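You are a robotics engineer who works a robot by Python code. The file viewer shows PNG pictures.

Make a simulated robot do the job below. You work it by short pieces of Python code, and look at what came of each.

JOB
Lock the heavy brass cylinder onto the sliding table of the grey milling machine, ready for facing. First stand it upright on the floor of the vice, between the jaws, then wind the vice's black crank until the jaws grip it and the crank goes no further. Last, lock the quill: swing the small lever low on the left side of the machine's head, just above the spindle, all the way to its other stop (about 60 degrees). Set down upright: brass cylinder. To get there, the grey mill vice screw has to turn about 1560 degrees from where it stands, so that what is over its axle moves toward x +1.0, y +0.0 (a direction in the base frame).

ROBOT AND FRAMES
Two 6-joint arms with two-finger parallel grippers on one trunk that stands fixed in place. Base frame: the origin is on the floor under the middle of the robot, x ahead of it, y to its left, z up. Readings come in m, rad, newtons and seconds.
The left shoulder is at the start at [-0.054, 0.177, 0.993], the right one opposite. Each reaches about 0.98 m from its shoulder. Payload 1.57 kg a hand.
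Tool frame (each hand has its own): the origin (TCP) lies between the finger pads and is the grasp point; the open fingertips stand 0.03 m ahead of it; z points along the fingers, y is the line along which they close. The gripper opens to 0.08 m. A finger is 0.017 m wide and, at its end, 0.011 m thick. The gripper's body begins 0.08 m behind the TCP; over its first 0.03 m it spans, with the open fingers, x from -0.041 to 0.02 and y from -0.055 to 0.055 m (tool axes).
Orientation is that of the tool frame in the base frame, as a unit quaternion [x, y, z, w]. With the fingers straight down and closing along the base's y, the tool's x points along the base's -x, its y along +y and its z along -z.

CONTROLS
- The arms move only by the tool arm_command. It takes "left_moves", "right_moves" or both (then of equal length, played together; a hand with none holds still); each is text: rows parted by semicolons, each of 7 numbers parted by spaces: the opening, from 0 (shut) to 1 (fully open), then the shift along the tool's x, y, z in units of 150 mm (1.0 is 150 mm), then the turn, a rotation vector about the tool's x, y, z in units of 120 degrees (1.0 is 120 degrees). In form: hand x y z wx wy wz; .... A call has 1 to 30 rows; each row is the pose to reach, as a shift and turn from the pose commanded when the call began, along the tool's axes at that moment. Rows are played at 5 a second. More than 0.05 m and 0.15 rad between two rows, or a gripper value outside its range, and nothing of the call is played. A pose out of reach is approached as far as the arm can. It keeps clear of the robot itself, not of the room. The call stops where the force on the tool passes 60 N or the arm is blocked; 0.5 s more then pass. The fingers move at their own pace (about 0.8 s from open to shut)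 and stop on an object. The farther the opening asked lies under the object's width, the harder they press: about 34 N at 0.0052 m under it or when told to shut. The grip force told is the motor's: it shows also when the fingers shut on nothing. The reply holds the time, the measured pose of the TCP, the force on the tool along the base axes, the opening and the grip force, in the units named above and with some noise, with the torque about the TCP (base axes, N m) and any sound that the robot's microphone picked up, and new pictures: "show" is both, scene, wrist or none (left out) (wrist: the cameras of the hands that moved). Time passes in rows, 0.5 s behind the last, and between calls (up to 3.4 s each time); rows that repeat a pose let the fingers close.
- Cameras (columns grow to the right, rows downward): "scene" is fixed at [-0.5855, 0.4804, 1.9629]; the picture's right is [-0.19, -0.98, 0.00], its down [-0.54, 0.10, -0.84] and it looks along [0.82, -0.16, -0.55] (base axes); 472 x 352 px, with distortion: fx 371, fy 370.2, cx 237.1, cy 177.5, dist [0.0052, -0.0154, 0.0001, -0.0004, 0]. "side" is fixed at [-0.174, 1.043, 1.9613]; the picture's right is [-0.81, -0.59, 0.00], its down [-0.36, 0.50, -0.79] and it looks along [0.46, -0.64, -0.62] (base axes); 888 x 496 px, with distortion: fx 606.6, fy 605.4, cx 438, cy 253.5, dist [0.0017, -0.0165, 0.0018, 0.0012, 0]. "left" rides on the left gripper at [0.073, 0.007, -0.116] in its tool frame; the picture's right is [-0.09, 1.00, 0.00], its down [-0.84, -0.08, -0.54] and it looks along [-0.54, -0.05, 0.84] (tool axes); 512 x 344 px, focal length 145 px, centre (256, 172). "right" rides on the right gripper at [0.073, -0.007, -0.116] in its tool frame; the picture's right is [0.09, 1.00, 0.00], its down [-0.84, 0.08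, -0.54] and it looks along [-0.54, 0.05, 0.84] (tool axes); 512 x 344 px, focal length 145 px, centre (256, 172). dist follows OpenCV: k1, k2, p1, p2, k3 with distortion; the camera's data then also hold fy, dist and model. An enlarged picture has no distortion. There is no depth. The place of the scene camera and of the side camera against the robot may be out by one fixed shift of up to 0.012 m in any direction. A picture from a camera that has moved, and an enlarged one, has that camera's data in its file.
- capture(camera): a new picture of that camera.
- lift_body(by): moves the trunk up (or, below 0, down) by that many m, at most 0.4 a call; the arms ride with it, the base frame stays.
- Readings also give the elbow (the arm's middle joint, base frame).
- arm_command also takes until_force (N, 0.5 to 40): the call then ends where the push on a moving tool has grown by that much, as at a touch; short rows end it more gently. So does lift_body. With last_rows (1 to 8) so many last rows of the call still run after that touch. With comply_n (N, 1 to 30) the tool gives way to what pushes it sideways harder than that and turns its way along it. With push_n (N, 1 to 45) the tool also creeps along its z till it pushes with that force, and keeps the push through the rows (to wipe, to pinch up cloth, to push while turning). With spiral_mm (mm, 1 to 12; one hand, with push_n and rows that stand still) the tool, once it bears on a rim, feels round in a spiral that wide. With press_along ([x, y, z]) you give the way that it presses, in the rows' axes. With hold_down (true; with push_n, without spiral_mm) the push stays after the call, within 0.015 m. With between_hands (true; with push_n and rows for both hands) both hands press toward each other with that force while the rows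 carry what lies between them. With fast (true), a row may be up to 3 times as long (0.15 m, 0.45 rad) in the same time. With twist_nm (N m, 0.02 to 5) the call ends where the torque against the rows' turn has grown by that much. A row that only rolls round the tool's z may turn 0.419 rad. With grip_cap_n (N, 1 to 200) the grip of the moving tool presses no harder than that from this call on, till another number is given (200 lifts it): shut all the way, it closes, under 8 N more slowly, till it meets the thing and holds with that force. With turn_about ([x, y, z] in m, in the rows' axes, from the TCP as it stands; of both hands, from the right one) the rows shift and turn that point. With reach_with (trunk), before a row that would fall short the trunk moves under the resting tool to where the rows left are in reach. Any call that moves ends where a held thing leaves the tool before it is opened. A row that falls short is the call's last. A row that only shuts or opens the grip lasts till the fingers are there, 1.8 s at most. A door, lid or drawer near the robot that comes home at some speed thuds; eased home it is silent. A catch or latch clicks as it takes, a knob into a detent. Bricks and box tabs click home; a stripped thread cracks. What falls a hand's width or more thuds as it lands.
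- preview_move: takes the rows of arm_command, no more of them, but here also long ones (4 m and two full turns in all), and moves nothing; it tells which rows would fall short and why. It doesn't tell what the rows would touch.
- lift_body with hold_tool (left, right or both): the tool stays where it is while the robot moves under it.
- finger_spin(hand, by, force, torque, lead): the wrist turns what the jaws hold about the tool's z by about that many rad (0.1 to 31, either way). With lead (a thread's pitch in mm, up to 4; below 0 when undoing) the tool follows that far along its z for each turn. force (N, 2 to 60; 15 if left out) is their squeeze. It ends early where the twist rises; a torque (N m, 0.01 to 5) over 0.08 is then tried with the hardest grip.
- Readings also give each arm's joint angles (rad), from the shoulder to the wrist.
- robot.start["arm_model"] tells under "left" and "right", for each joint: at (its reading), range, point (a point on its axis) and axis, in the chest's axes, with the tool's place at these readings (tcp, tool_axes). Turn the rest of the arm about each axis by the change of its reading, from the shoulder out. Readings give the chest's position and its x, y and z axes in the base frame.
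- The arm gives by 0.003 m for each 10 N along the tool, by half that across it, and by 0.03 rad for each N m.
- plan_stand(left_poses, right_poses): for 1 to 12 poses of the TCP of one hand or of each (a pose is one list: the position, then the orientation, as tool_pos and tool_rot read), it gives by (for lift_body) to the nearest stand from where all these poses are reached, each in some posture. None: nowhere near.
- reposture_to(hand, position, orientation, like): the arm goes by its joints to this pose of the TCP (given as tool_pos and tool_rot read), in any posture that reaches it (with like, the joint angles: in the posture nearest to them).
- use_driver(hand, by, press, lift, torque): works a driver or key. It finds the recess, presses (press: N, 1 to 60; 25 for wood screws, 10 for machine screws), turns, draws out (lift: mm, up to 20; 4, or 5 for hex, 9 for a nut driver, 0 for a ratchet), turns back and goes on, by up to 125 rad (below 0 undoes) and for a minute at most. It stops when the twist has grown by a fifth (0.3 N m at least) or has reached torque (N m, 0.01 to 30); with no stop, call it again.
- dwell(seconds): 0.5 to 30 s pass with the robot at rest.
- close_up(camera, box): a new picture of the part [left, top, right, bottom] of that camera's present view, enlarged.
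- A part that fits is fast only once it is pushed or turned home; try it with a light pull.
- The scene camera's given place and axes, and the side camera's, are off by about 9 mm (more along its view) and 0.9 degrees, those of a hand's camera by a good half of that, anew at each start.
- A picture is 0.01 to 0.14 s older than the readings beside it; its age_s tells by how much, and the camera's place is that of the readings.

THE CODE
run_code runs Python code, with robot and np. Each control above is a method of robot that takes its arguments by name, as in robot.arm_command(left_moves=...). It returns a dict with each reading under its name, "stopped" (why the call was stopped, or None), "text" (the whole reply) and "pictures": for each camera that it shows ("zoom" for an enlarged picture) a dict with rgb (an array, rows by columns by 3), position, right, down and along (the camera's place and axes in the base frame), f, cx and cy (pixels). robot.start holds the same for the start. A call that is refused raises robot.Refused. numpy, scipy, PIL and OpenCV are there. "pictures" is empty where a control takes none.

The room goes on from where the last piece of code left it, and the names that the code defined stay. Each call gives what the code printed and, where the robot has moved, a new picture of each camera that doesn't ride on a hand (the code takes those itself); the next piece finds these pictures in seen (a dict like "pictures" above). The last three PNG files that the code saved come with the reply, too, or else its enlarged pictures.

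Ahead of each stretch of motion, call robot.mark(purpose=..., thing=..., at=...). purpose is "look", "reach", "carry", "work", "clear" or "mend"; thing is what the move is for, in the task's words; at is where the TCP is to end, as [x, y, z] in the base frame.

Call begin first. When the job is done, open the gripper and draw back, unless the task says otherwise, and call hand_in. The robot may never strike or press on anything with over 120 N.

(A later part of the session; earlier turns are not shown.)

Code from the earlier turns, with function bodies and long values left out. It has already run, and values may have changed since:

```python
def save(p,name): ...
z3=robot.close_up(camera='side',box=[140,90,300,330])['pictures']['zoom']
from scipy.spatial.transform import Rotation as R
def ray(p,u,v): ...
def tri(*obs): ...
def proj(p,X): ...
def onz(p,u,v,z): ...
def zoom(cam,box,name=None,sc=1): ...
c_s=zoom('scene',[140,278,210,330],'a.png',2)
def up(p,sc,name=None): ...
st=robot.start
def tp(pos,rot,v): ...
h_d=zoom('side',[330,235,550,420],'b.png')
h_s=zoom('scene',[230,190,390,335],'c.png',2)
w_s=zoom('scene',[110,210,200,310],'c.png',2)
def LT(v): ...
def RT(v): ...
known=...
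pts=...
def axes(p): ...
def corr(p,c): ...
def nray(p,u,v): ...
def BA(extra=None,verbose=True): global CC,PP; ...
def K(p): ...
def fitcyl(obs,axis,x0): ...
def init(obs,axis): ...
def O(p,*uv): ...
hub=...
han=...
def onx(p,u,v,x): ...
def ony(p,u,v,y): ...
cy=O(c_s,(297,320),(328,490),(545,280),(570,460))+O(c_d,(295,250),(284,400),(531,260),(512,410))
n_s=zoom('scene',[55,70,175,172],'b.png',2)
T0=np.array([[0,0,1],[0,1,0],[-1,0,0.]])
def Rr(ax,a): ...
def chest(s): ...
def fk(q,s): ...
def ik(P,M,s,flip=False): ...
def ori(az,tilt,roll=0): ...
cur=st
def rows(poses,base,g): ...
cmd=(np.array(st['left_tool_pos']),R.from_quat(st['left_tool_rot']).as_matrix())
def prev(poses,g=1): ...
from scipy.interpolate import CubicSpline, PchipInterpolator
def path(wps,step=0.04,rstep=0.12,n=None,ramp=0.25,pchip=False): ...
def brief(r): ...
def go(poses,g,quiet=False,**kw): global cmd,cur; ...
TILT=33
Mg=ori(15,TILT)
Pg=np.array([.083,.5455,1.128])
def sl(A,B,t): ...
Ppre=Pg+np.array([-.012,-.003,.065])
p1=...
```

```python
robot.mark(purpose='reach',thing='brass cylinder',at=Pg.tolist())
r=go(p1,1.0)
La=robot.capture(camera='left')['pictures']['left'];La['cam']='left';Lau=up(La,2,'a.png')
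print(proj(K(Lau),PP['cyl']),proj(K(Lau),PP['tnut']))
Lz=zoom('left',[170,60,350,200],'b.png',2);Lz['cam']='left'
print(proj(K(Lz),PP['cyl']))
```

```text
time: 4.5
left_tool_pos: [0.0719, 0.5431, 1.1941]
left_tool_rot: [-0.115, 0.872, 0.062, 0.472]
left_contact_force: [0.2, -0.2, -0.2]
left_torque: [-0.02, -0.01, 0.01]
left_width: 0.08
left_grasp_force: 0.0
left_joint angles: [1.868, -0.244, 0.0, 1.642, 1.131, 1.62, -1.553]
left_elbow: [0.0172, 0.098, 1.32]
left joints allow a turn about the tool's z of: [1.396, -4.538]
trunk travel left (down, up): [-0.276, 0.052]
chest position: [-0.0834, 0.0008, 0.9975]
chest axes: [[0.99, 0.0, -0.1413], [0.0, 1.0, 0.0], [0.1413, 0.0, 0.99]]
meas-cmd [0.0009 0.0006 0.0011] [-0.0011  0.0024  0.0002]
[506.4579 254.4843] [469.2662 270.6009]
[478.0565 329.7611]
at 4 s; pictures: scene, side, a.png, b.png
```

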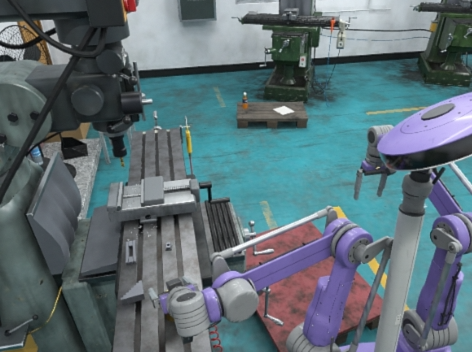

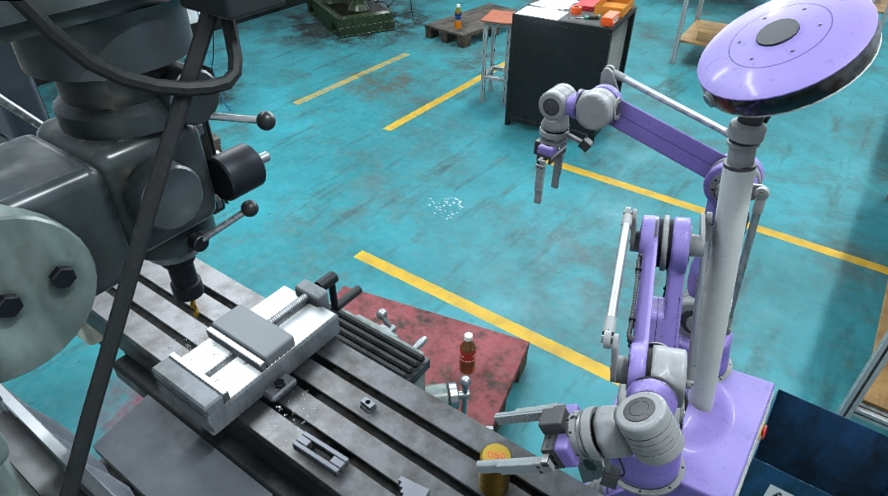

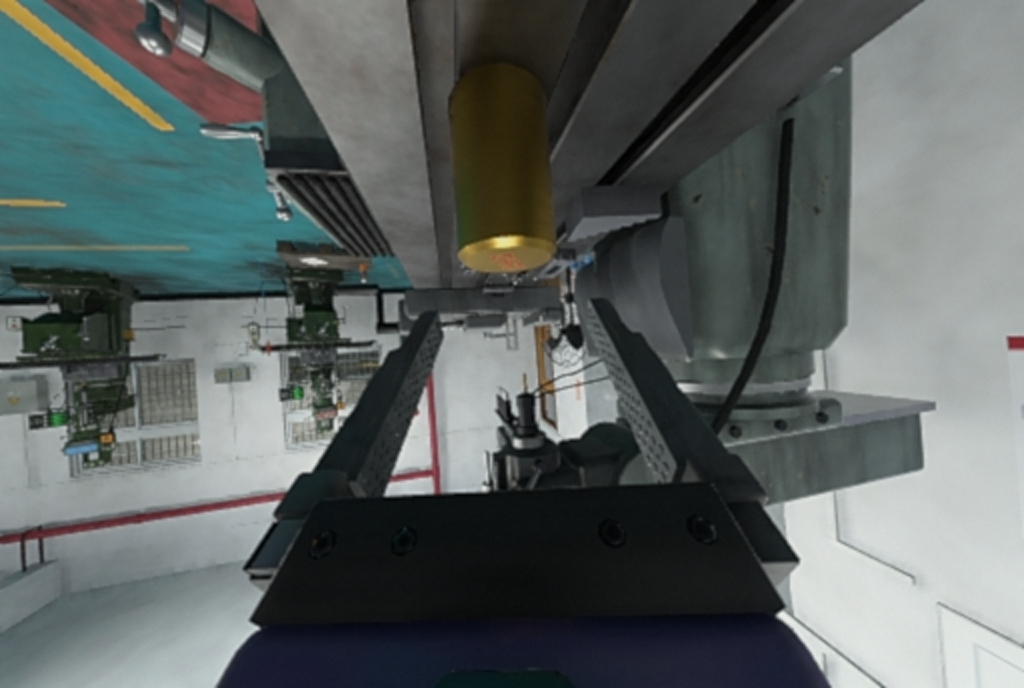

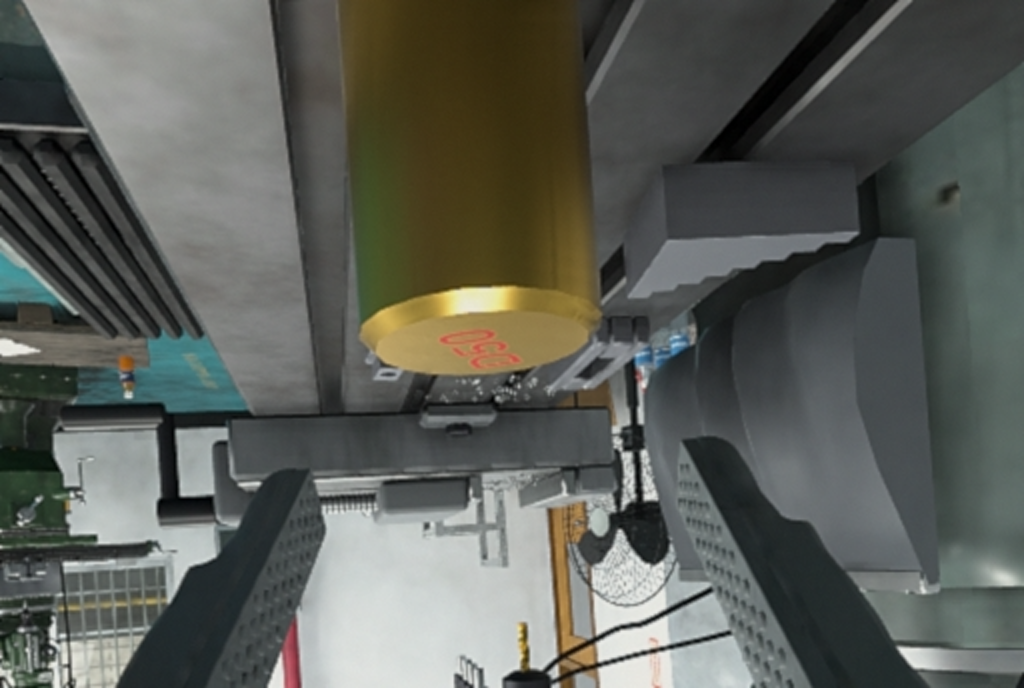

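```python
s1=r
e_d=zoom('side',[465,395,585,490],'a.png');e_d['cam']='side'
def LTs(s,v): return tp(s['left_tool_pos'],s['left_tool_rot'],v)
for v in([.0085,.04,.03],[-.0085,.04,.03],[.0085,-.04,.03],[-.0085,-.04,.03]): print(v,proj(K(e_d),LTs(s1,v)),proj(K(Lz),LTs(s1,v)))
for n in('tnut','bolt','mill'): print(n,proj(K(Lz),PP[n]))
Lz2=zoom('left',[215,175,305,250],'b.png',2);Lz2['cam']='left'
for n in('ball','lhub','ball2','mill'): print(n,proj(K(Lz2),PP[n]))
Lz3=zoom('left',[55,0,295,130],'c.png',2);Lz3['cam']='left'
for n in('hb1','hb2'): print(n,proj(K(Lz3),PP[n]))
```

```text
[0.0085, 0.04, 0.03] [227.2738 379.267 ] [677.8995 428.5783]
[-0.0085, 0.04, 0.03] [197.9827 339.3409] [674.1372 498.1929]
[0.0085, -0.04, 0.03] [307.6608 158.8603] [309.937  458.9487]
[-0.0085, -0.04, 0.03] [280.7033 120.0248] [326.7301 525.1513]
tnut [386.6887 369.3541]
bolt [458.3445 428.7832]
mill [523.976  617.4082]
ball [511.3389 719.289 ]
lhub [609.9023 534.3947]
ball2 [ 446.9414 1093.8299]
mill [533.9108  97.0535]
hb1 [369.7407 450.9341]
hb2 [87.3379 79.7362]
at 4 s; pictures: a.png, b.png, c.png
```

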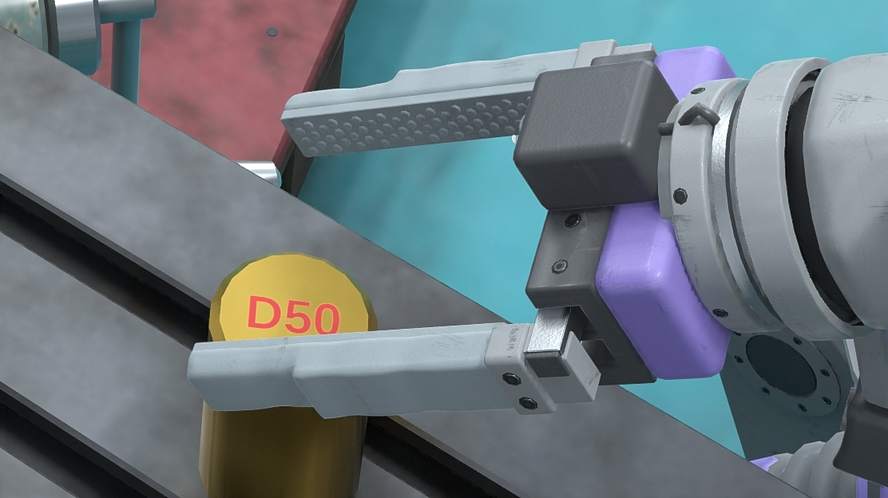

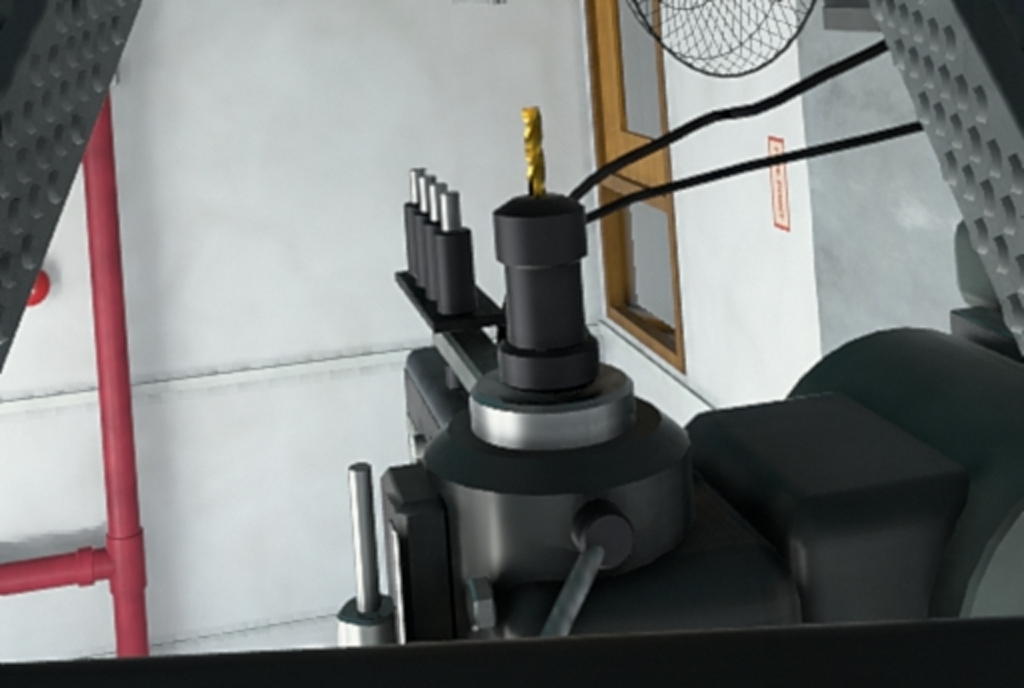

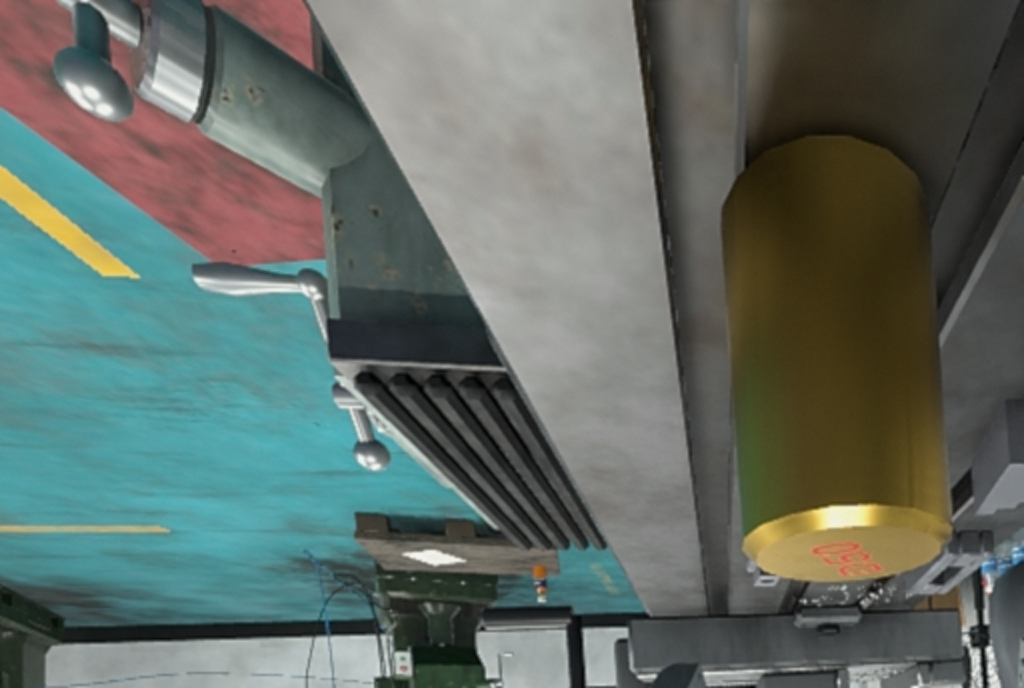

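```python
known+=[(e_d,304,156,LTs(s1,[.0085,-.04,.03])),(e_d,280,120,LTs(s1,[-.0085,-.04,.03])),(e_d,196,343,LTs(s1,[-.0085,.04,.03])),
(Lz,682,440,LTs(s1,[.0085,.04,.03])),(Lz,675,505,LTs(s1,[-.0085,.04,.03])),(Lz,309,471,LTs(s1,[.0085,-.04,.03])),(Lz,325,533,LTs(s1,[-.0085,-.04,.03]))]
pts['cyl'].append((Lz,481,347));pts['tnut'].append((Lz,387,374));pts['bolt'].append((Lz,459,432));pts['mill'].append((Lz2,531,107));pts['lhub'].append((Lz2,608,541))
pts['hb1'].append((Lz3,371,456));pts['hb2'].append((Lz3,93,83));pts['yl'].append((Lz3,103,276))
BA()
H,r=fitcyl(hub,[0,1,0],init(hub,[0,1,0]));print('hub',H,r)
G,r=fitcyl(han,[0,1,0],init(han,[0,1,0]));print('handle',G,r,np.hypot(*(G-H)[:2]))
cy2=cy+O(Lz,(340,20),(359,300),(581,20),(599,280))
Cc,r=fitcyl(cy2,[0,0,1],[.083,.545,.025]);print('cyl',Cc,r)
print(onx(K(c_s),450,588,Cc[0]-0.0245),onx(K(Lz3),825,136,Cc[0]-.024))
```

```text
cost 26.52929747783427
scene [-0.0109 -0.0045  0.0135 -0.0011 -0.0014 -0.0095]
side [ 0.0064  0.0034 -0.0008 -0.0073 -0.0078 -0.0057]
left [ 0.0011  0.0003 -0.0039  0.0006 -0.0026  0.0023]
right [ 0.0037  0.0024 -0.0024 -0.0059  0.0024  0.0111]
cyl [0.0822 0.5458 1.151 ] [0.0008 0.0006 0.0007]
ball [0.4717 0.62   1.4958] [0.0019 0.0008 0.0013]
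lhub [0.5173 0.6802 1.4483] [0.0017 0.0008 0.0013]
ball2 [0.4513 0.5799 1.6209] [0.0025 0.0009 0.0014]
hb1 [0.6289 0.1951 0.8801] [0.0014 0.001  0.0016]
hb2 [0.3666 0.1897 0.7911] [0.0012 0.0011 0.0013]
cap [ 0.6948 -0.3456  0.323 ] [0.0033 0.0031 0.005 ]
pal1 [ 0.571  -0.6244  0.1292] [0.0029 0.0041 0.0048]
pal2 [0.4181 0.0692 0.1293] [0.0027 0.0024 0.0048]
pal3 [1.2861 0.2626 0.1295] [0.0067 0.0037 0.0049]
pal4 [ 1.4411 -0.4313  0.1288] [0.0066 0.0047 0.0048]
nail1 [ 0.5936 -0.5535  0.1294] [0.003  0.0036 0.0046]
nail2 [ 0.5317 -0.2713  0.1292] [0.0028 0.0026 0.0044]
yl [ 1.6772 -0.8075  0.001 ] [0.0064 0.0053 0.002 ]
tnut [0.349  0.5485 1.086 ] [0.0014 0.0008 0.0012]
bolt [0.5078 0.6156 1.0925] [0.0015 0.001  0.0015]
fj_far_in [0.6774 0.7064 1.1464] [0.0017 0.0012 0.0014]
fj_far_out [0.6778 0.7165 1.1465] [0.0017 0.0012 0.0014]
fj_near_in [0.5238 0.7063 1.1465] [0.0015 0.0011 0.0014]
fj_near_out [0.5245 0.7162 1.1466] [0.0015 0.0011 0.0014]
mj_far_in [0.6773 0.635  1.1466] [0.0016 0.0012 0.0014]
mj_far_out [0.6771 0.6252 1.1465] [0.0016 0.0011 0.0014]
mj_near_in [0.5246 0.6343 1.1465] [0.0014 0.001  0.0014]
mj_near_out [0.5246 0.6246 1.1464] [0.0015 0.001  0.0014]
mill [0.5998 0.6814 1.2587] [0.0018 0.001  0.0015]
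bed_near [0.5264 0.441  1.1234] [0.0008 0.0008 0.0009]
bed_far [0.6756 0.4414 1.1235] [0.0011 0.0009 0.0012]
('known', 'scene', array([2.02  , 0.1823]))
('known', 'left', array([ 0.4443, -1.6796]))
hub [0.6004 1.1365 0.0137] [ 0.1  0.1 -0.6  0.   0.3  0.6  0.2  0.7  0.3 -0.6 -0.7 -0.4]
handle [0.5989 1.0526 0.0105] [ 0.  -0.3 -0.5  0.2 -0.8  0.   0.3  0.3  0.  -0.3  0.4  0.6] 0.08389595081738967
cyl [0.0818 0.546  0.0246] [-0.4  0.1  0.6  0.1  0.2  0.1  0.1  0.2 -0.6 -0.3  0.2 -0.1]
[0.0573 0.5476 1.0731] [0.0578 0.5421 1.0748]
at 4 s; pictures: none, as the robot has not moved
```

```python
Pg=np.array([.0818,.5458,1.1305])
robot.mark(purpose='reach',thing='brass cylinder',at=Pg.tolist())
p=path([cmd,(Pg,Mg)],step=.02,n=5,ramp=.35)
r=go(p+[p[-1]]*2,[1]*5+[0,0])
s2=r
```

```text
time: 6.9
left_tool_pos: [0.0819, 0.5467, 1.1317]
left_tool_rot: [-0.115, 0.872, 0.062, 0.472]
left_contact_force: [-0.5, 0.0, 0.2]
left_mean force: [0.07, -0.05, 0.1]
left_torque: [-0.01, 0.0, -0.02]
left_width: 0.0498
left_grasp_force: 34.2
left_joint angles: [1.81, -0.216, 0.0, 1.847, 1.131, 1.567, -1.529]
left_elbow: [0.0108, 0.105, 1.3233]
left joints allow a turn about the tool's z of: [1.396, -4.538]
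trunk travel left (down, up): [-0.276, 0.052]
chest position: [-0.0834, 0.0008, 0.9975]
chest axes: [[0.99, 0.0, -0.1413], [0.0, 1.0, 0.0], [0.1413, 0.0, 0.99]]
meas-cmd [0.0001 0.0009 0.0012] [-0.0011  0.0024  0.0002]
at 7 s; pictures: scene, side
```

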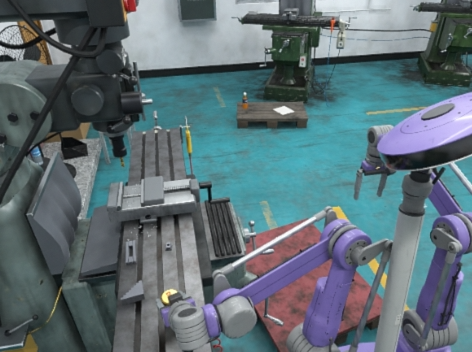

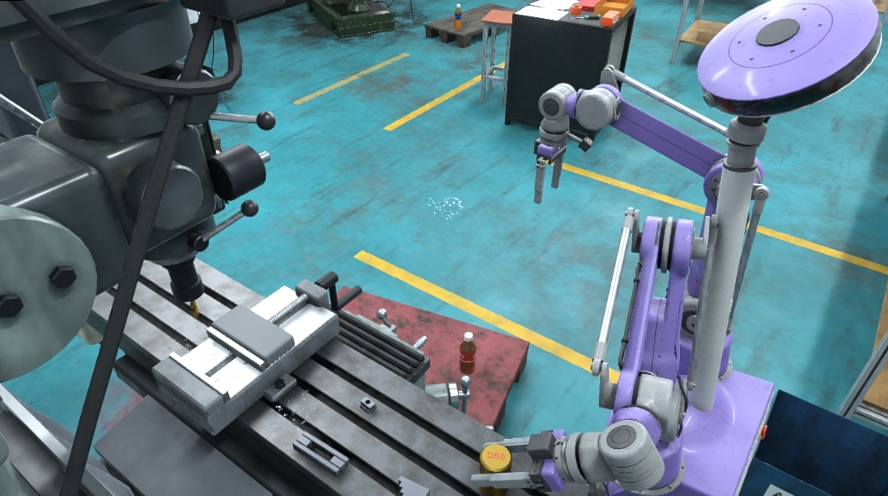

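```python
ref=zoom('left',[176,60,336,200],'b.png',2);ref['cam']='left'
Mp=ori(30,TILT)
Pm=np.array([.515,.668,1.217])
p2=path([cmd,(Pg+[.004,.001,.04],Mg),([.16,.57,1.21],ori(18,TILT)),([.34,.635,1.218],ori(25,TILT)),(Pm,Mp)],step=.03,pchip=True,ramp=.3)
print(len(p2),prev(p2+[([.6,.672,1.2],Mp),([.6,.677,1.183],Mp)],0))
robot.mark(purpose='carry',thing='brass cylinder',at=[.601,.677,1.185])
r=go(p2+[p2[-1]],0);s3=r
now=zoom('left',[176,60,336,200],'c.png',2);now['cam']='left'
m_d=zoom('side',[150,280,330,420],'a.png');m_d['cam']='side'
```

```text
24 every row is in reach
time: 13.1
left_tool_pos: [0.514, 0.6675, 1.2172]
left_tool_rot: [-0.228, 0.85, 0.123, 0.458]
left_contact_force: [0.5, -0.4, -12.8]
left_torque: [0.0, 0.01, 0.01]
left_width: 0.0498
left_grasp_force: 34.3
left_joint angles: [0.843, 0.379, 0.0, 1.312, 0.621, 0.572, -0.627]
left_elbow: [0.0747, 0.2713, 1.2976]
left joints allow a turn about the tool's z of: [2.269, -3.665]
trunk travel left (down, up): [-0.276, 0.052]
chest position: [-0.083, -0.0001, 0.9971]
chest axes: [[0.9899, -0.0001, -0.1419], [0.0, 1.0, -0.001], [0.1419, 0.001, 0.9899]]
meas-cmd [-0.001  -0.0005  0.0002] [-0.0029  0.0056  0.0007]
at 13 s; pictures: scene, side, b.png, c.png, a.png
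```

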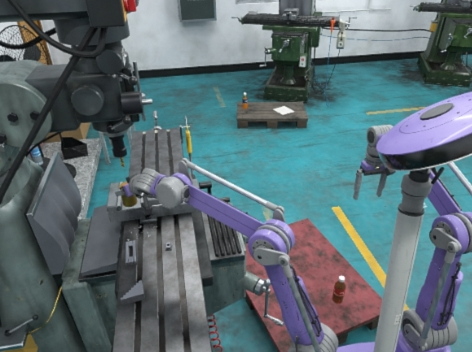

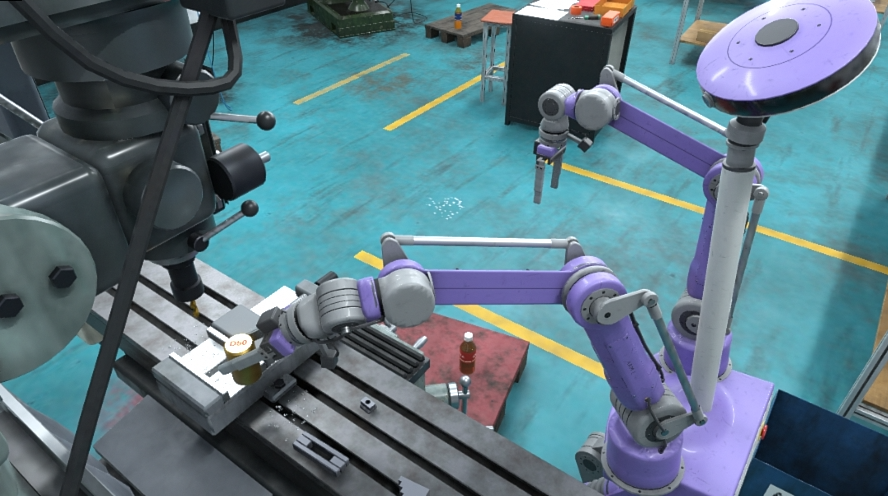

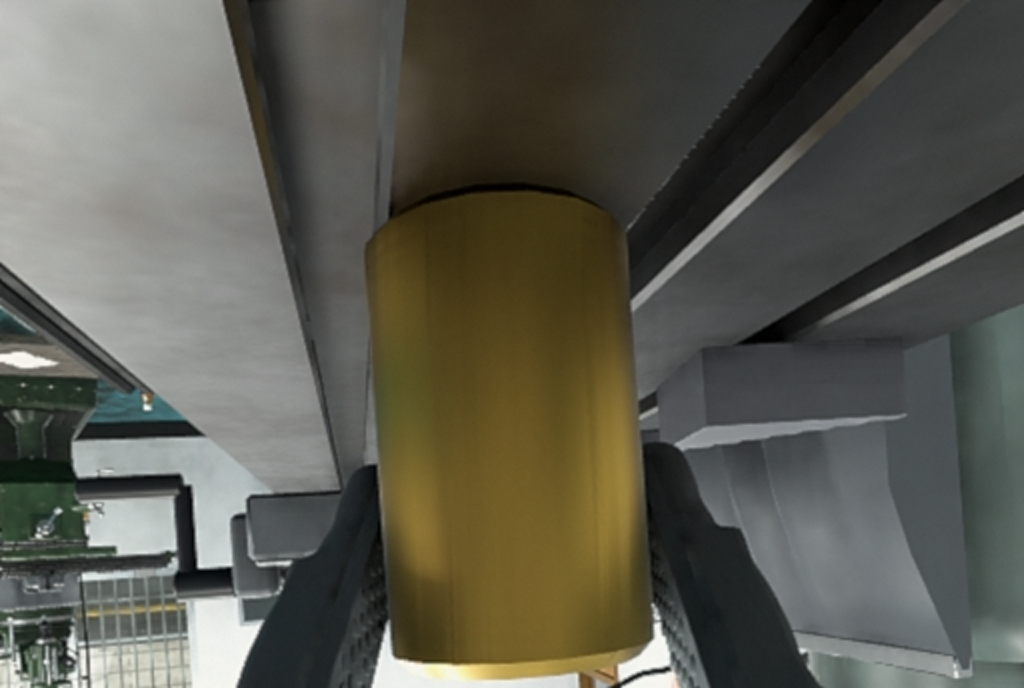

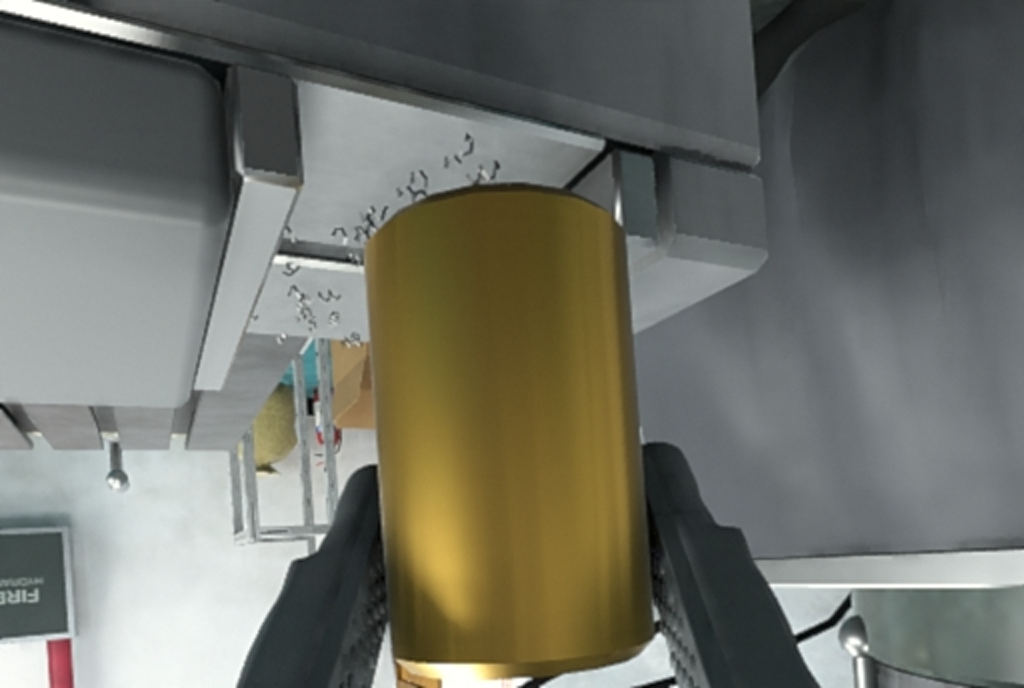

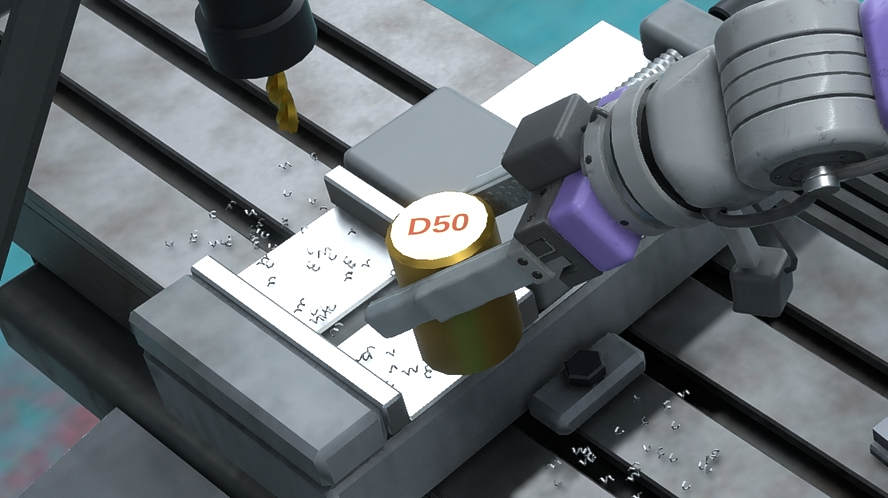

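```python
for n in('mj_near_in','mj_near_out','mj_far_in','mj_far_out','fj_near_in','fj_near_out'): print(n,proj(K(now),PP[n]))
top_t=R.from_quat(s2['left_tool_rot']).inv().apply(PP['cyl']-s2['left_tool_pos']);print(top_t)
print('top',LTs(s3,top_t),proj(K(m_d),LTs(s3,top_t)))
pts['mj_near_in'].append((now,299,186));pts['mj_near_out'].append((now,243,178));pts['mj_far_in'].append((now,221,390));pts['mj_far_out'].append((now,194,389));pts['fj_near_out'].append((now,657,243))
known.append((m_d,438,224,LTs(s3,top_t)))
BA()
print('floor',onx(K(now),450,113,.5265),onz(K(now),607,139,1.1235),onz(K(now),300,334,1.1235),onz(K(now),320,244,1.1235),onz(K(now),320,268,1.1235))
```

```text
mj_near_in [296.0825 182.9895]
mj_near_out [239.7981 172.5929]
mj_far_in [222.9035 388.6003]
mj_far_out [194.0578 387.0421]
fj_near_in [621.7172 237.2117]
fj_near_out [654.6261 244.8434]
[-0.0162 -0.001  -0.0105]
top [0.5146 0.6667 1.2365] [442.7207 223.2186]
cost 29.211243168780157
scene [-0.0096 -0.0044  0.0136 -0.0012  0.0003 -0.0092]
side [ 0.0071  0.0026  0.     -0.0061 -0.0068 -0.0048]
left [-0.0001  0.0005 -0.004   0.0004 -0.0028  0.002 ]
right [ 0.0025  0.0024 -0.0026 -0.0059  0.0022  0.011 ]
cyl [0.0822 0.5457 1.1509] [0.0008 0.0005 0.0006]
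ball [0.4706 0.6199 1.496 ] [0.0017 0.0007 0.0009]
lhub [0.5163 0.68   1.4485] [0.0015 0.0006 0.0008]
ball2 [0.4501 0.5798 1.621 ] [0.0023 0.0008 0.001 ]
hb1 [0.629  0.1951 0.8806] [0.0013 0.0009 0.0016]
hb2 [0.3669 0.1896 0.7912] [0.0011 0.0009 0.0013]
cap [ 0.6956 -0.3454  0.3237] [0.0031 0.0029 0.005 ]
pal1 [ 0.5721 -0.6241  0.13  ] [0.0026 0.004  0.0047]
pal2 [0.4191 0.0692 0.13  ] [0.0023 0.0021 0.0048]
pal3 [1.2873 0.2629 0.1303] [0.0061 0.0034 0.0048]
pal4 [ 1.4426 -0.4315  0.1297] [0.006  0.0044 0.0048]
nail1 [ 0.5947 -0.5533  0.1302] [0.0027 0.0034 0.0045]
nail2 [ 0.5327 -0.2712  0.13  ] [0.0024 0.0024 0.0044]
yl [ 1.6804 -0.8088  0.001 ] [0.0056 0.0047 0.002 ]
tnut [0.3487 0.5483 1.0863] [0.0014 0.0007 0.0011]
bolt [0.5074 0.6154 1.093 ] [0.0015 0.0008 0.0013]
fj_far_in [0.6767 0.7061 1.1471] [0.0015 0.0009 0.0008]
fj_far_out [0.6771 0.7162 1.1473] [0.0015 0.0009 0.0008]
fj_near_in [0.5231 0.706  1.1472] [0.0013 0.0008 0.0008]
fj_near_out [0.5234 0.7159 1.1471] [0.001  0.0008 0.0007]
mj_far_in [0.6768 0.6344 1.1473] [0.0015 0.0008 0.0007]
mj_far_out [0.6764 0.6249 1.1473] [0.0015 0.0007 0.0007]
mj_near_in [0.5238 0.6343 1.1472] [0.0012 0.0006 0.0007]
mj_near_out [0.524  0.6248 1.1472] [0.0013 0.0006 0.0008]
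mill [0.599  0.6811 1.2593] [0.0017 0.0008 0.0011]
bed_near [0.5261 0.4409 1.1237] [0.0008 0.0006 0.0006]
bed_far [0.6752 0.4413 1.124 ] [0.001  0.0006 0.0008]
('known', 'scene', array([2.0916, 0.163 ]))
('known', 'left', array([ 0.6338, -1.6299]))
floor [0.5265 0.6668 1.125 ] [0.5249 0.7049 1.1235] [0.6782 0.6647 1.1235] [0.5975 0.6554 1.1235] [0.614  0.6589 1.1235]
at 13 s; pictures: none, as the robot has not moved
```

```python
Pp=np.array([.6008,.678,1.185])
robot.mark(purpose='carry',thing='brass cylinder',at=Pp.tolist())
p=path([cmd,([.56,.672,1.213],Mp),([.592,.6765,1.204],Mp),(Pp+[0,0,.007],Mp)],step=.018,ramp=.3)
r=go(p,0)
if not r['stopped']:
    r=go([(Pp+[0,0,.007-.002*i],Mp) for i in range(1,7)],0,until_force=7)
s4=r
now2=zoom('left',[176,60,336,200],'c.png',2);now2['cam']='left'
m_d=zoom('side',[150,280,330,420],'a.png');m_d['cam']='side'
```

```text
time: 15.0
left_tool_pos: [0.5994, 0.6782, 1.1941]
left_tool_rot: [-0.228, 0.85, 0.123, 0.458]
left_contact_force: [-0.2, -0.6, -13.2]
left_torque: [-0.04, -0.02, -0.02]
left_width: 0.0498
left_grasp_force: 33.9
left_joint angles: [0.744, 0.648, 0.0, 1.201, 0.483, 0.52, -0.464]
left_elbow: [0.1387, 0.3184, 1.2435]
left joints allow a turn about the tool's z of: [2.443, -3.491]
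trunk travel left (down, up): [-0.276, 0.052]
chest position: [-0.0828, -0.0001, 0.9971]
chest axes: [[0.9898, -0.0001, -0.1422], [0.0, 1.0, -0.001], [0.1422, 0.001, 0.9898]]
meas-cmd [-0.0014  0.0002  0.0021] [-0.0029  0.0056  0.0007]
time: 16.8
left_tool_pos: [0.5994, 0.6769, 1.1862]
left_tool_rot: [-0.228, 0.849, 0.123, 0.461]
left_contact_force: [1.3, 1.8, -10.5]
left_torque: [0.0, 0.03, -0.04]
left_width: 0.0498
left_grasp_force: 33.8
left_joint angles: [0.744, 0.634, 0.0, 1.237, 0.483, 0.515, -0.464]
left_elbow: [0.1328, 0.3125, 1.2477]
left joints allow a turn about the tool's z of: [2.443, -3.491]
trunk travel left (down, up): [-0.276, 0.052]
chest position: [-0.0831, -0.0004, 0.9971]
chest axes: [[0.9899, -0.0001, -0.1419], [0.0, 1.0, -0.0008], [0.1419, 0.0008, 0.9899]]
stopped in row 6 (left hand): the force on the tool changed by as much as was asked; the commanded pose now lies on the row's line, as far along as the tool got
meas-cmd [0. 0. 0.] [0. 0. 0.]
at 17 s; pictures: scene, side, c.png, a.png
```

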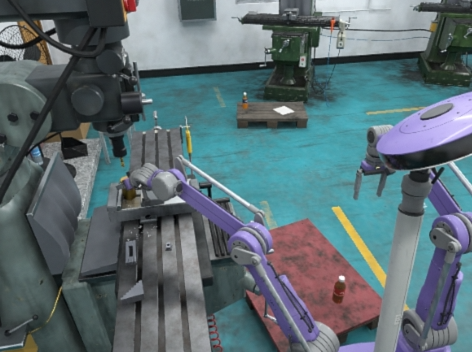

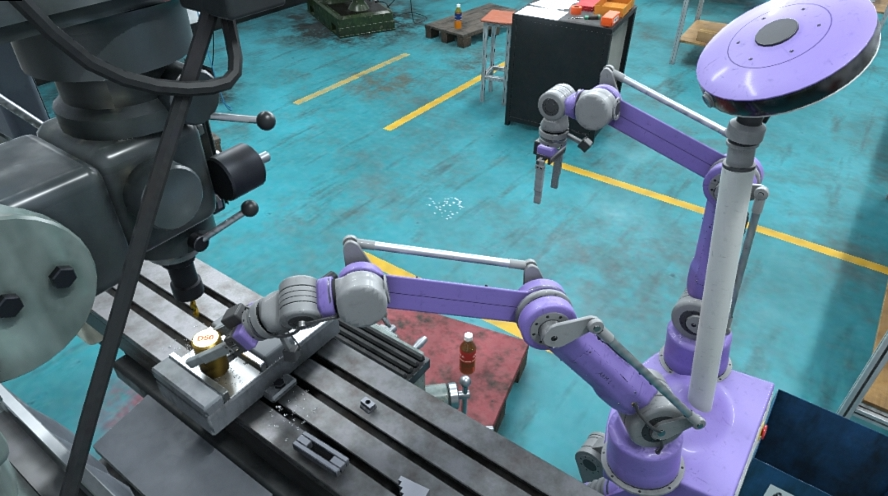

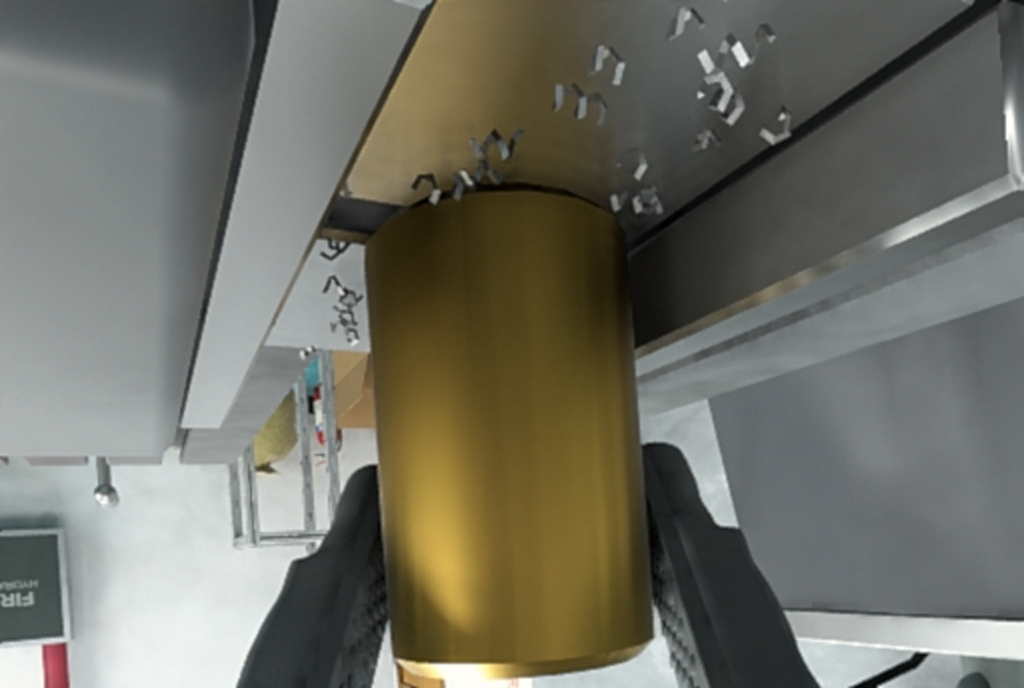

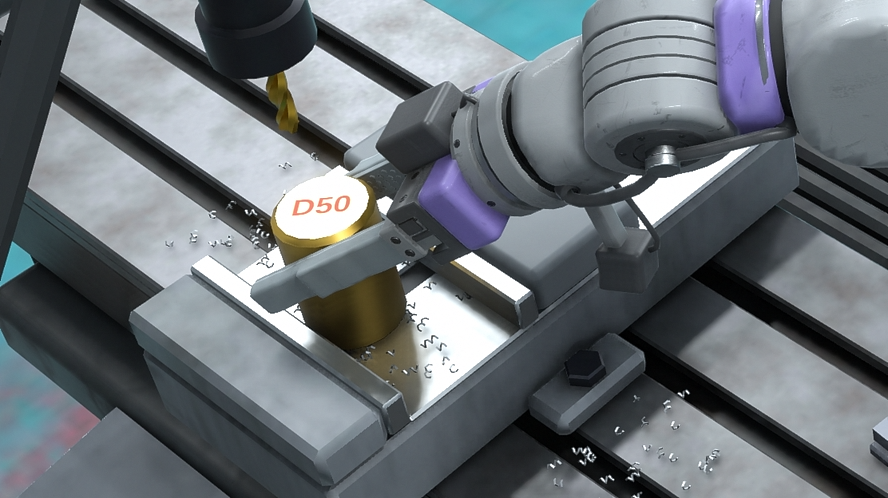

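```python
cmd=(np.array([.6008,.678,1.185]),Mp)
H,r_=fitcyl(hub,[0,1,0],init(hub,[0,1,0]));G,r_=fitcyl(han,[0,1,0],init(han,[0,1,0]));print(H,G)
print('table front',onz(K(w_s),770,350,1.071),'saddle',tri((K(h_s),152,312),(K(h_d),416,333)))
def crank_ori(p,b):
    p,b=np.radians([p,b]);z=np.array([np.cos(p)*np.cos(b),np.sin(b),-np.sin(p)*np.cos(b)]);y=-np.array([np.sin(p),0,np.cos(p)])
    return np.c_[np.cross(y,z),y,z]
Mc=crank_ori(30,38)
def bx(lo,hi,n=3): return np.array(np.meshgrid(*[np.linspace(a,b,n) for a,b in zip(lo,hi)])).reshape(3,-1).T
def handpts(w): return np.vstack([bx([-.0085,w/2,-.08],[.0085,w/2+.015,.03],4),bx([-.0085,-w/2-.015,-.08],[.0085,-w/2,.03],4),bx([-.041,-.055,-.11],[.02,.055,-.08],4),bx([-.045,-.045,-.26],[.045,.045,-.11],4),bx([.05,-.013,-.14],[.098,.027,-.1])])
boxes={'vice':([.522,.435,1.07],[.68,.76,1.153]),'bear':([.565,.413,1.07],[.635,.45,1.16]),'table':([-.2,.45,.98],[1.2,.71,1.071]),'saddle':([.3,.39,.9],[.9,.75,1.02]),
'cyl':([.575,.652,1.12],[.625,.702,1.206]),'mill':([.593,.675,1.258],[.606,.688,1.31]),'nut':([.573,.655,1.305],[.626,.708,1.41]),'quill':([.53,.61,1.40],[.67,.75,1.49]),'hub':([.586,.363,1.04],[.614,.415,1.151]),'knee':([.45,.15,.7],[.8,.45,.96]),'head':([.50,.60,1.48],[.70,.8,1.8]),'drum':([.475,.54,1.49],[.555,.63,1.57]),'rod':([.58,.55,1.42],[.62,.62,1.7])}
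def clear(poses,ws,skip=()):
    out={}
    for i,(P,M) in enumerate(poses):
        w=ws[i] if hasattr(ws,'__len__') else ws
        X=np.array(P)+handpts(w*.08)@M.T
        for k,(lo,hi) in boxes.items():
            if k in skip: continue
            d=np.linalg.norm(np.maximum(0,np.maximum(np.array(lo)-X,X-np.array(hi))),axis=1).min()
            if k not in out or d<out[k][0]: out[k]=(round(float(d),3),i)
    return out
YH=.322
Ph=np.array([G[0],YH,G[1]]);d0=np.array([np.cos(np.radians(30)),0,-np.sin(np.radians(30))])
Phpre=Ph-Mc[:,2]*.055
p3=path([cmd,(cmd[0]-Mp[:,2]*.04,Mp),(cmd[0]-Mp[:,2]*.085,Mp),([.485,.53,1.235],sl(Mp,Mc,.3)),([.478,.38,1.18],sl(Mp,Mc,.75)),([.515,.295,1.11],sl(Mp,Mc,.97)),(Phpre,Mc)],step=.04,pchip=True)
g3=list(np.interp(np.arange(len(p3)),[0,7,len(p3)-3],[1,1,.65]))
print(len(p3),clear(p3,g3))
def circ(a,c=None,rad=.0845): 
    c=H if c is None else c
    a=np.radians(a);return np.array([c[0]-rad*np.sin(a),YH,c[1]-rad*np.cos(a)])
cc=[(circ(a),Mc) for a in range(0,361,45)]
print(clear([(circ(a),Mc) for a in range(0,361,10)],.27))
for P,M in p3[::2]+cc: print(P,ik(P,M,st)[0].round(2))
print(prev(p3+cc))
```

```text
[0.5997 1.1372 0.0137] [0.5987 1.0531 0.0105]
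table front [0.2747 0.4586 1.071 ] saddle (array([0.4132, 0.2761, 0.9195]), [0.00019960694968474294, 0.0001996069496848592])
21 {'vice': (0.011, 0), 'bear': (0.057, 12), 'table': (0.074, 12), 'saddle': (0.077, 20), 'cyl': (0.005, 1), 'mill': (0.043, 0), 'nut': (0.042, 0), 'quill': (0.084, 2), 'hub': (0.049, 18), 'knee': (0.065, 20), 'head': (0.132, 3), 'drum': (0.113, 3), 'rod': (0.119, 3)}
{'vice': (0.088, 36), 'bear': (0.066, 36), 'table': (0.103, 36), 'saddle': (0.043, 36), 'cyl': (0.305, 20), 'mill': (0.329, 17), 'nut': (0.316, 18), 'quill': (0.31, 18), 'hub': (0.016, 3), 'knee': (0.056, 36), 'head': (0.339, 18), 'drum': (0.294, 18), 'rod': (0.268, 19)}
[0.5981 0.6764 1.187 ] [ 0.74  0.63  0.    1.24  0.48  0.52 -0.47]
[0.5764 0.6639 1.2033] [ 0.75  0.53  0.    1.26  0.5   0.52 -0.49]
[0.5338 0.6368 1.2319] [ 0.78  0.36  0.    1.27  0.54  0.53 -0.52]
[0.4975 0.5761 1.2345] [ 0.73  0.12  0.    1.37  0.48  0.47 -0.25]
[0.4841 0.5191 1.2346] [ 0.64 -0.04  0.    1.41  0.26  0.39  0.22]
[0.4802 0.4616 1.2205] [ 0.49 -0.15  0.    1.46 -0.21  0.35  0.94]
[0.4782 0.4047 1.1932] [ 0.32 -0.21  0.    1.55 -0.72  0.43  1.7 ]
[0.4852 0.3413 1.1566] [ 0.1  -0.2   0.    1.67 -1.03  0.62  2.26]
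[0.5145 0.2952 1.1107] [-0.04 -0.06  0.    1.83 -1.14  0.78  2.55]
[0.5486 0.2886 1.0828] [-0.06  0.07  0.    1.91 -1.15  0.8   2.59]
[0.5611 0.2881 1.0748] [-0.06  0.12  0.    1.92 -1.15  0.8   2.6 ]
[0.5997 0.322  1.0527] [ 0.02  0.25  0.    1.95 -1.12  0.73  2.55]
[0.54   0.322  1.0774] [ 0.02  0.05  0.    1.93 -1.12  0.73  2.55]
[0.5152 0.322  1.1372] [ 0.02 -0.09  0.    1.74 -1.11  0.73  2.55]
[0.54   0.322  1.1969] [ 0.02 -0.05  0.    1.55 -1.11  0.73  2.55]
[0.5997 0.322  1.2217] [ 0.02  0.12  0.    1.44 -1.12  0.73  2.55]
[0.6595 0.322  1.1969] [ 0.02  0.3   0.    1.45 -1.12  0.73  2.55]
[0.6842 0.322  1.1372] [ 0.02  0.4   0.    1.59 -1.12  0.74  2.55]
[0.6595 0.322  1.0774] [ 0.02  0.37  0.    1.8  -1.12  0.74  2.55]
[0.5997 0.322  1.0527] [ 0.02  0.25  0.    1.95 -1.12  0.73  2.55]
every row is in reach
at 17 s; pictures: scene, side
```

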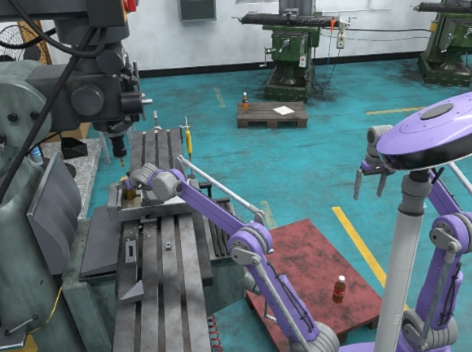

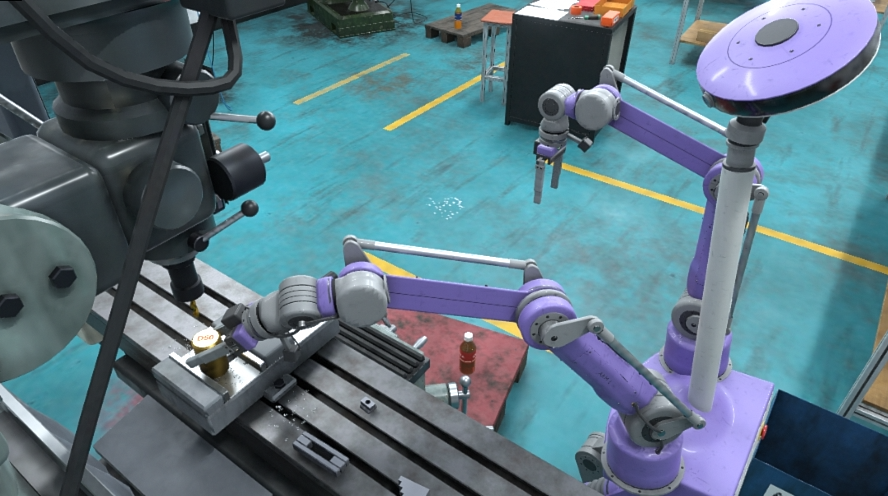

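```python
Pb=cmd[0]-Mp[:,2]*.075
robot.mark(purpose='clear',thing='brass cylinder',at=Pb.tolist())
r=go([cmd]+path([cmd,(Pb,Mp)],n=4,ramp=.3),1,quiet=True);print(r['stopped'],r['left_width'],r['left_contact_force'])
if not r['stopped']:
    p3=path([cmd,([.487,.54,1.235],sl(Mp,Mc,.28)),([.478,.38,1.18],sl(Mp,Mc,.75)),([.515,.295,1.11],sl(Mp,Mc,.97)),(Phpre,Mc)],step=.04,pchip=True)
    g3=list(np.interp(np.arange(len(p3)),[0,4,len(p3)-3],[1,1,.65]));print(clear(p3,g3))
    robot.mark(purpose='reach',thing="vice's black crank",at=Ph.tolist())
    r=go(p3,g3);s5=r
    k_l=zoom('left',[150,70,390,250],'b.png',2);k_l['cam']='left'
m_d=zoom('side',[150,260,400,420],'a.png');m_d['cam']='side'
v2=zoom('scene',[100,160,175,223],'c.png',2);v2['cam']='scene'
```

```text
meas-cmd [-0.0004 -0.0004  0.0005] [-0.0018  0.0013  0.0006]
None 0.0795 [0.1, -0.4, 0.3]
{'vice': (0.042, 9), 'bear': (0.058, 9), 'table': (0.073, 10), 'saddle': (0.077, 17), 'cyl': (0.028, 0), 'mill': (0.06, 0), 'nut': (0.077, 0), 'quill': (0.086, 0), 'hub': (0.049, 15), 'knee': (0.065, 17), 'head': (0.137, 0), 'drum': (0.118, 0), 'rod': (0.12, 0)}
time: 23.3
left_tool_pos: [0.5609, 0.2886, 1.0758]
left_tool_rot: [0.693, -0.465, 0.137, -0.534]
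left_contact_force: [0.8, 0.2, 0.0]
left_torque: [0.0, 0.04, 0.01]
left_width: 0.0519
left_grasp_force: 0.1
left_joint angles: [-0.052, 0.11, 0.0, 1.92, -1.15, 0.794, 2.597]
left_elbow: [0.0328, 0.1747, 1.3253]
left joints allow a turn about the tool's z of: [5.585, -0.349]
trunk travel left (down, up): [-0.276, 0.052]
chest position: [-0.083, -0.0004, 0.9975]
chest axes: [[0.99, 0.0, -0.1412], [0.0, 1.0, 0.0], [0.1412, 0.0, 0.99]]
meas-cmd [-0.0002  0.0005  0.001 ] [ 0.     -0.0023 -0.0047]
at 23 s; pictures: scene, side, b.png, a.png, c.png
```

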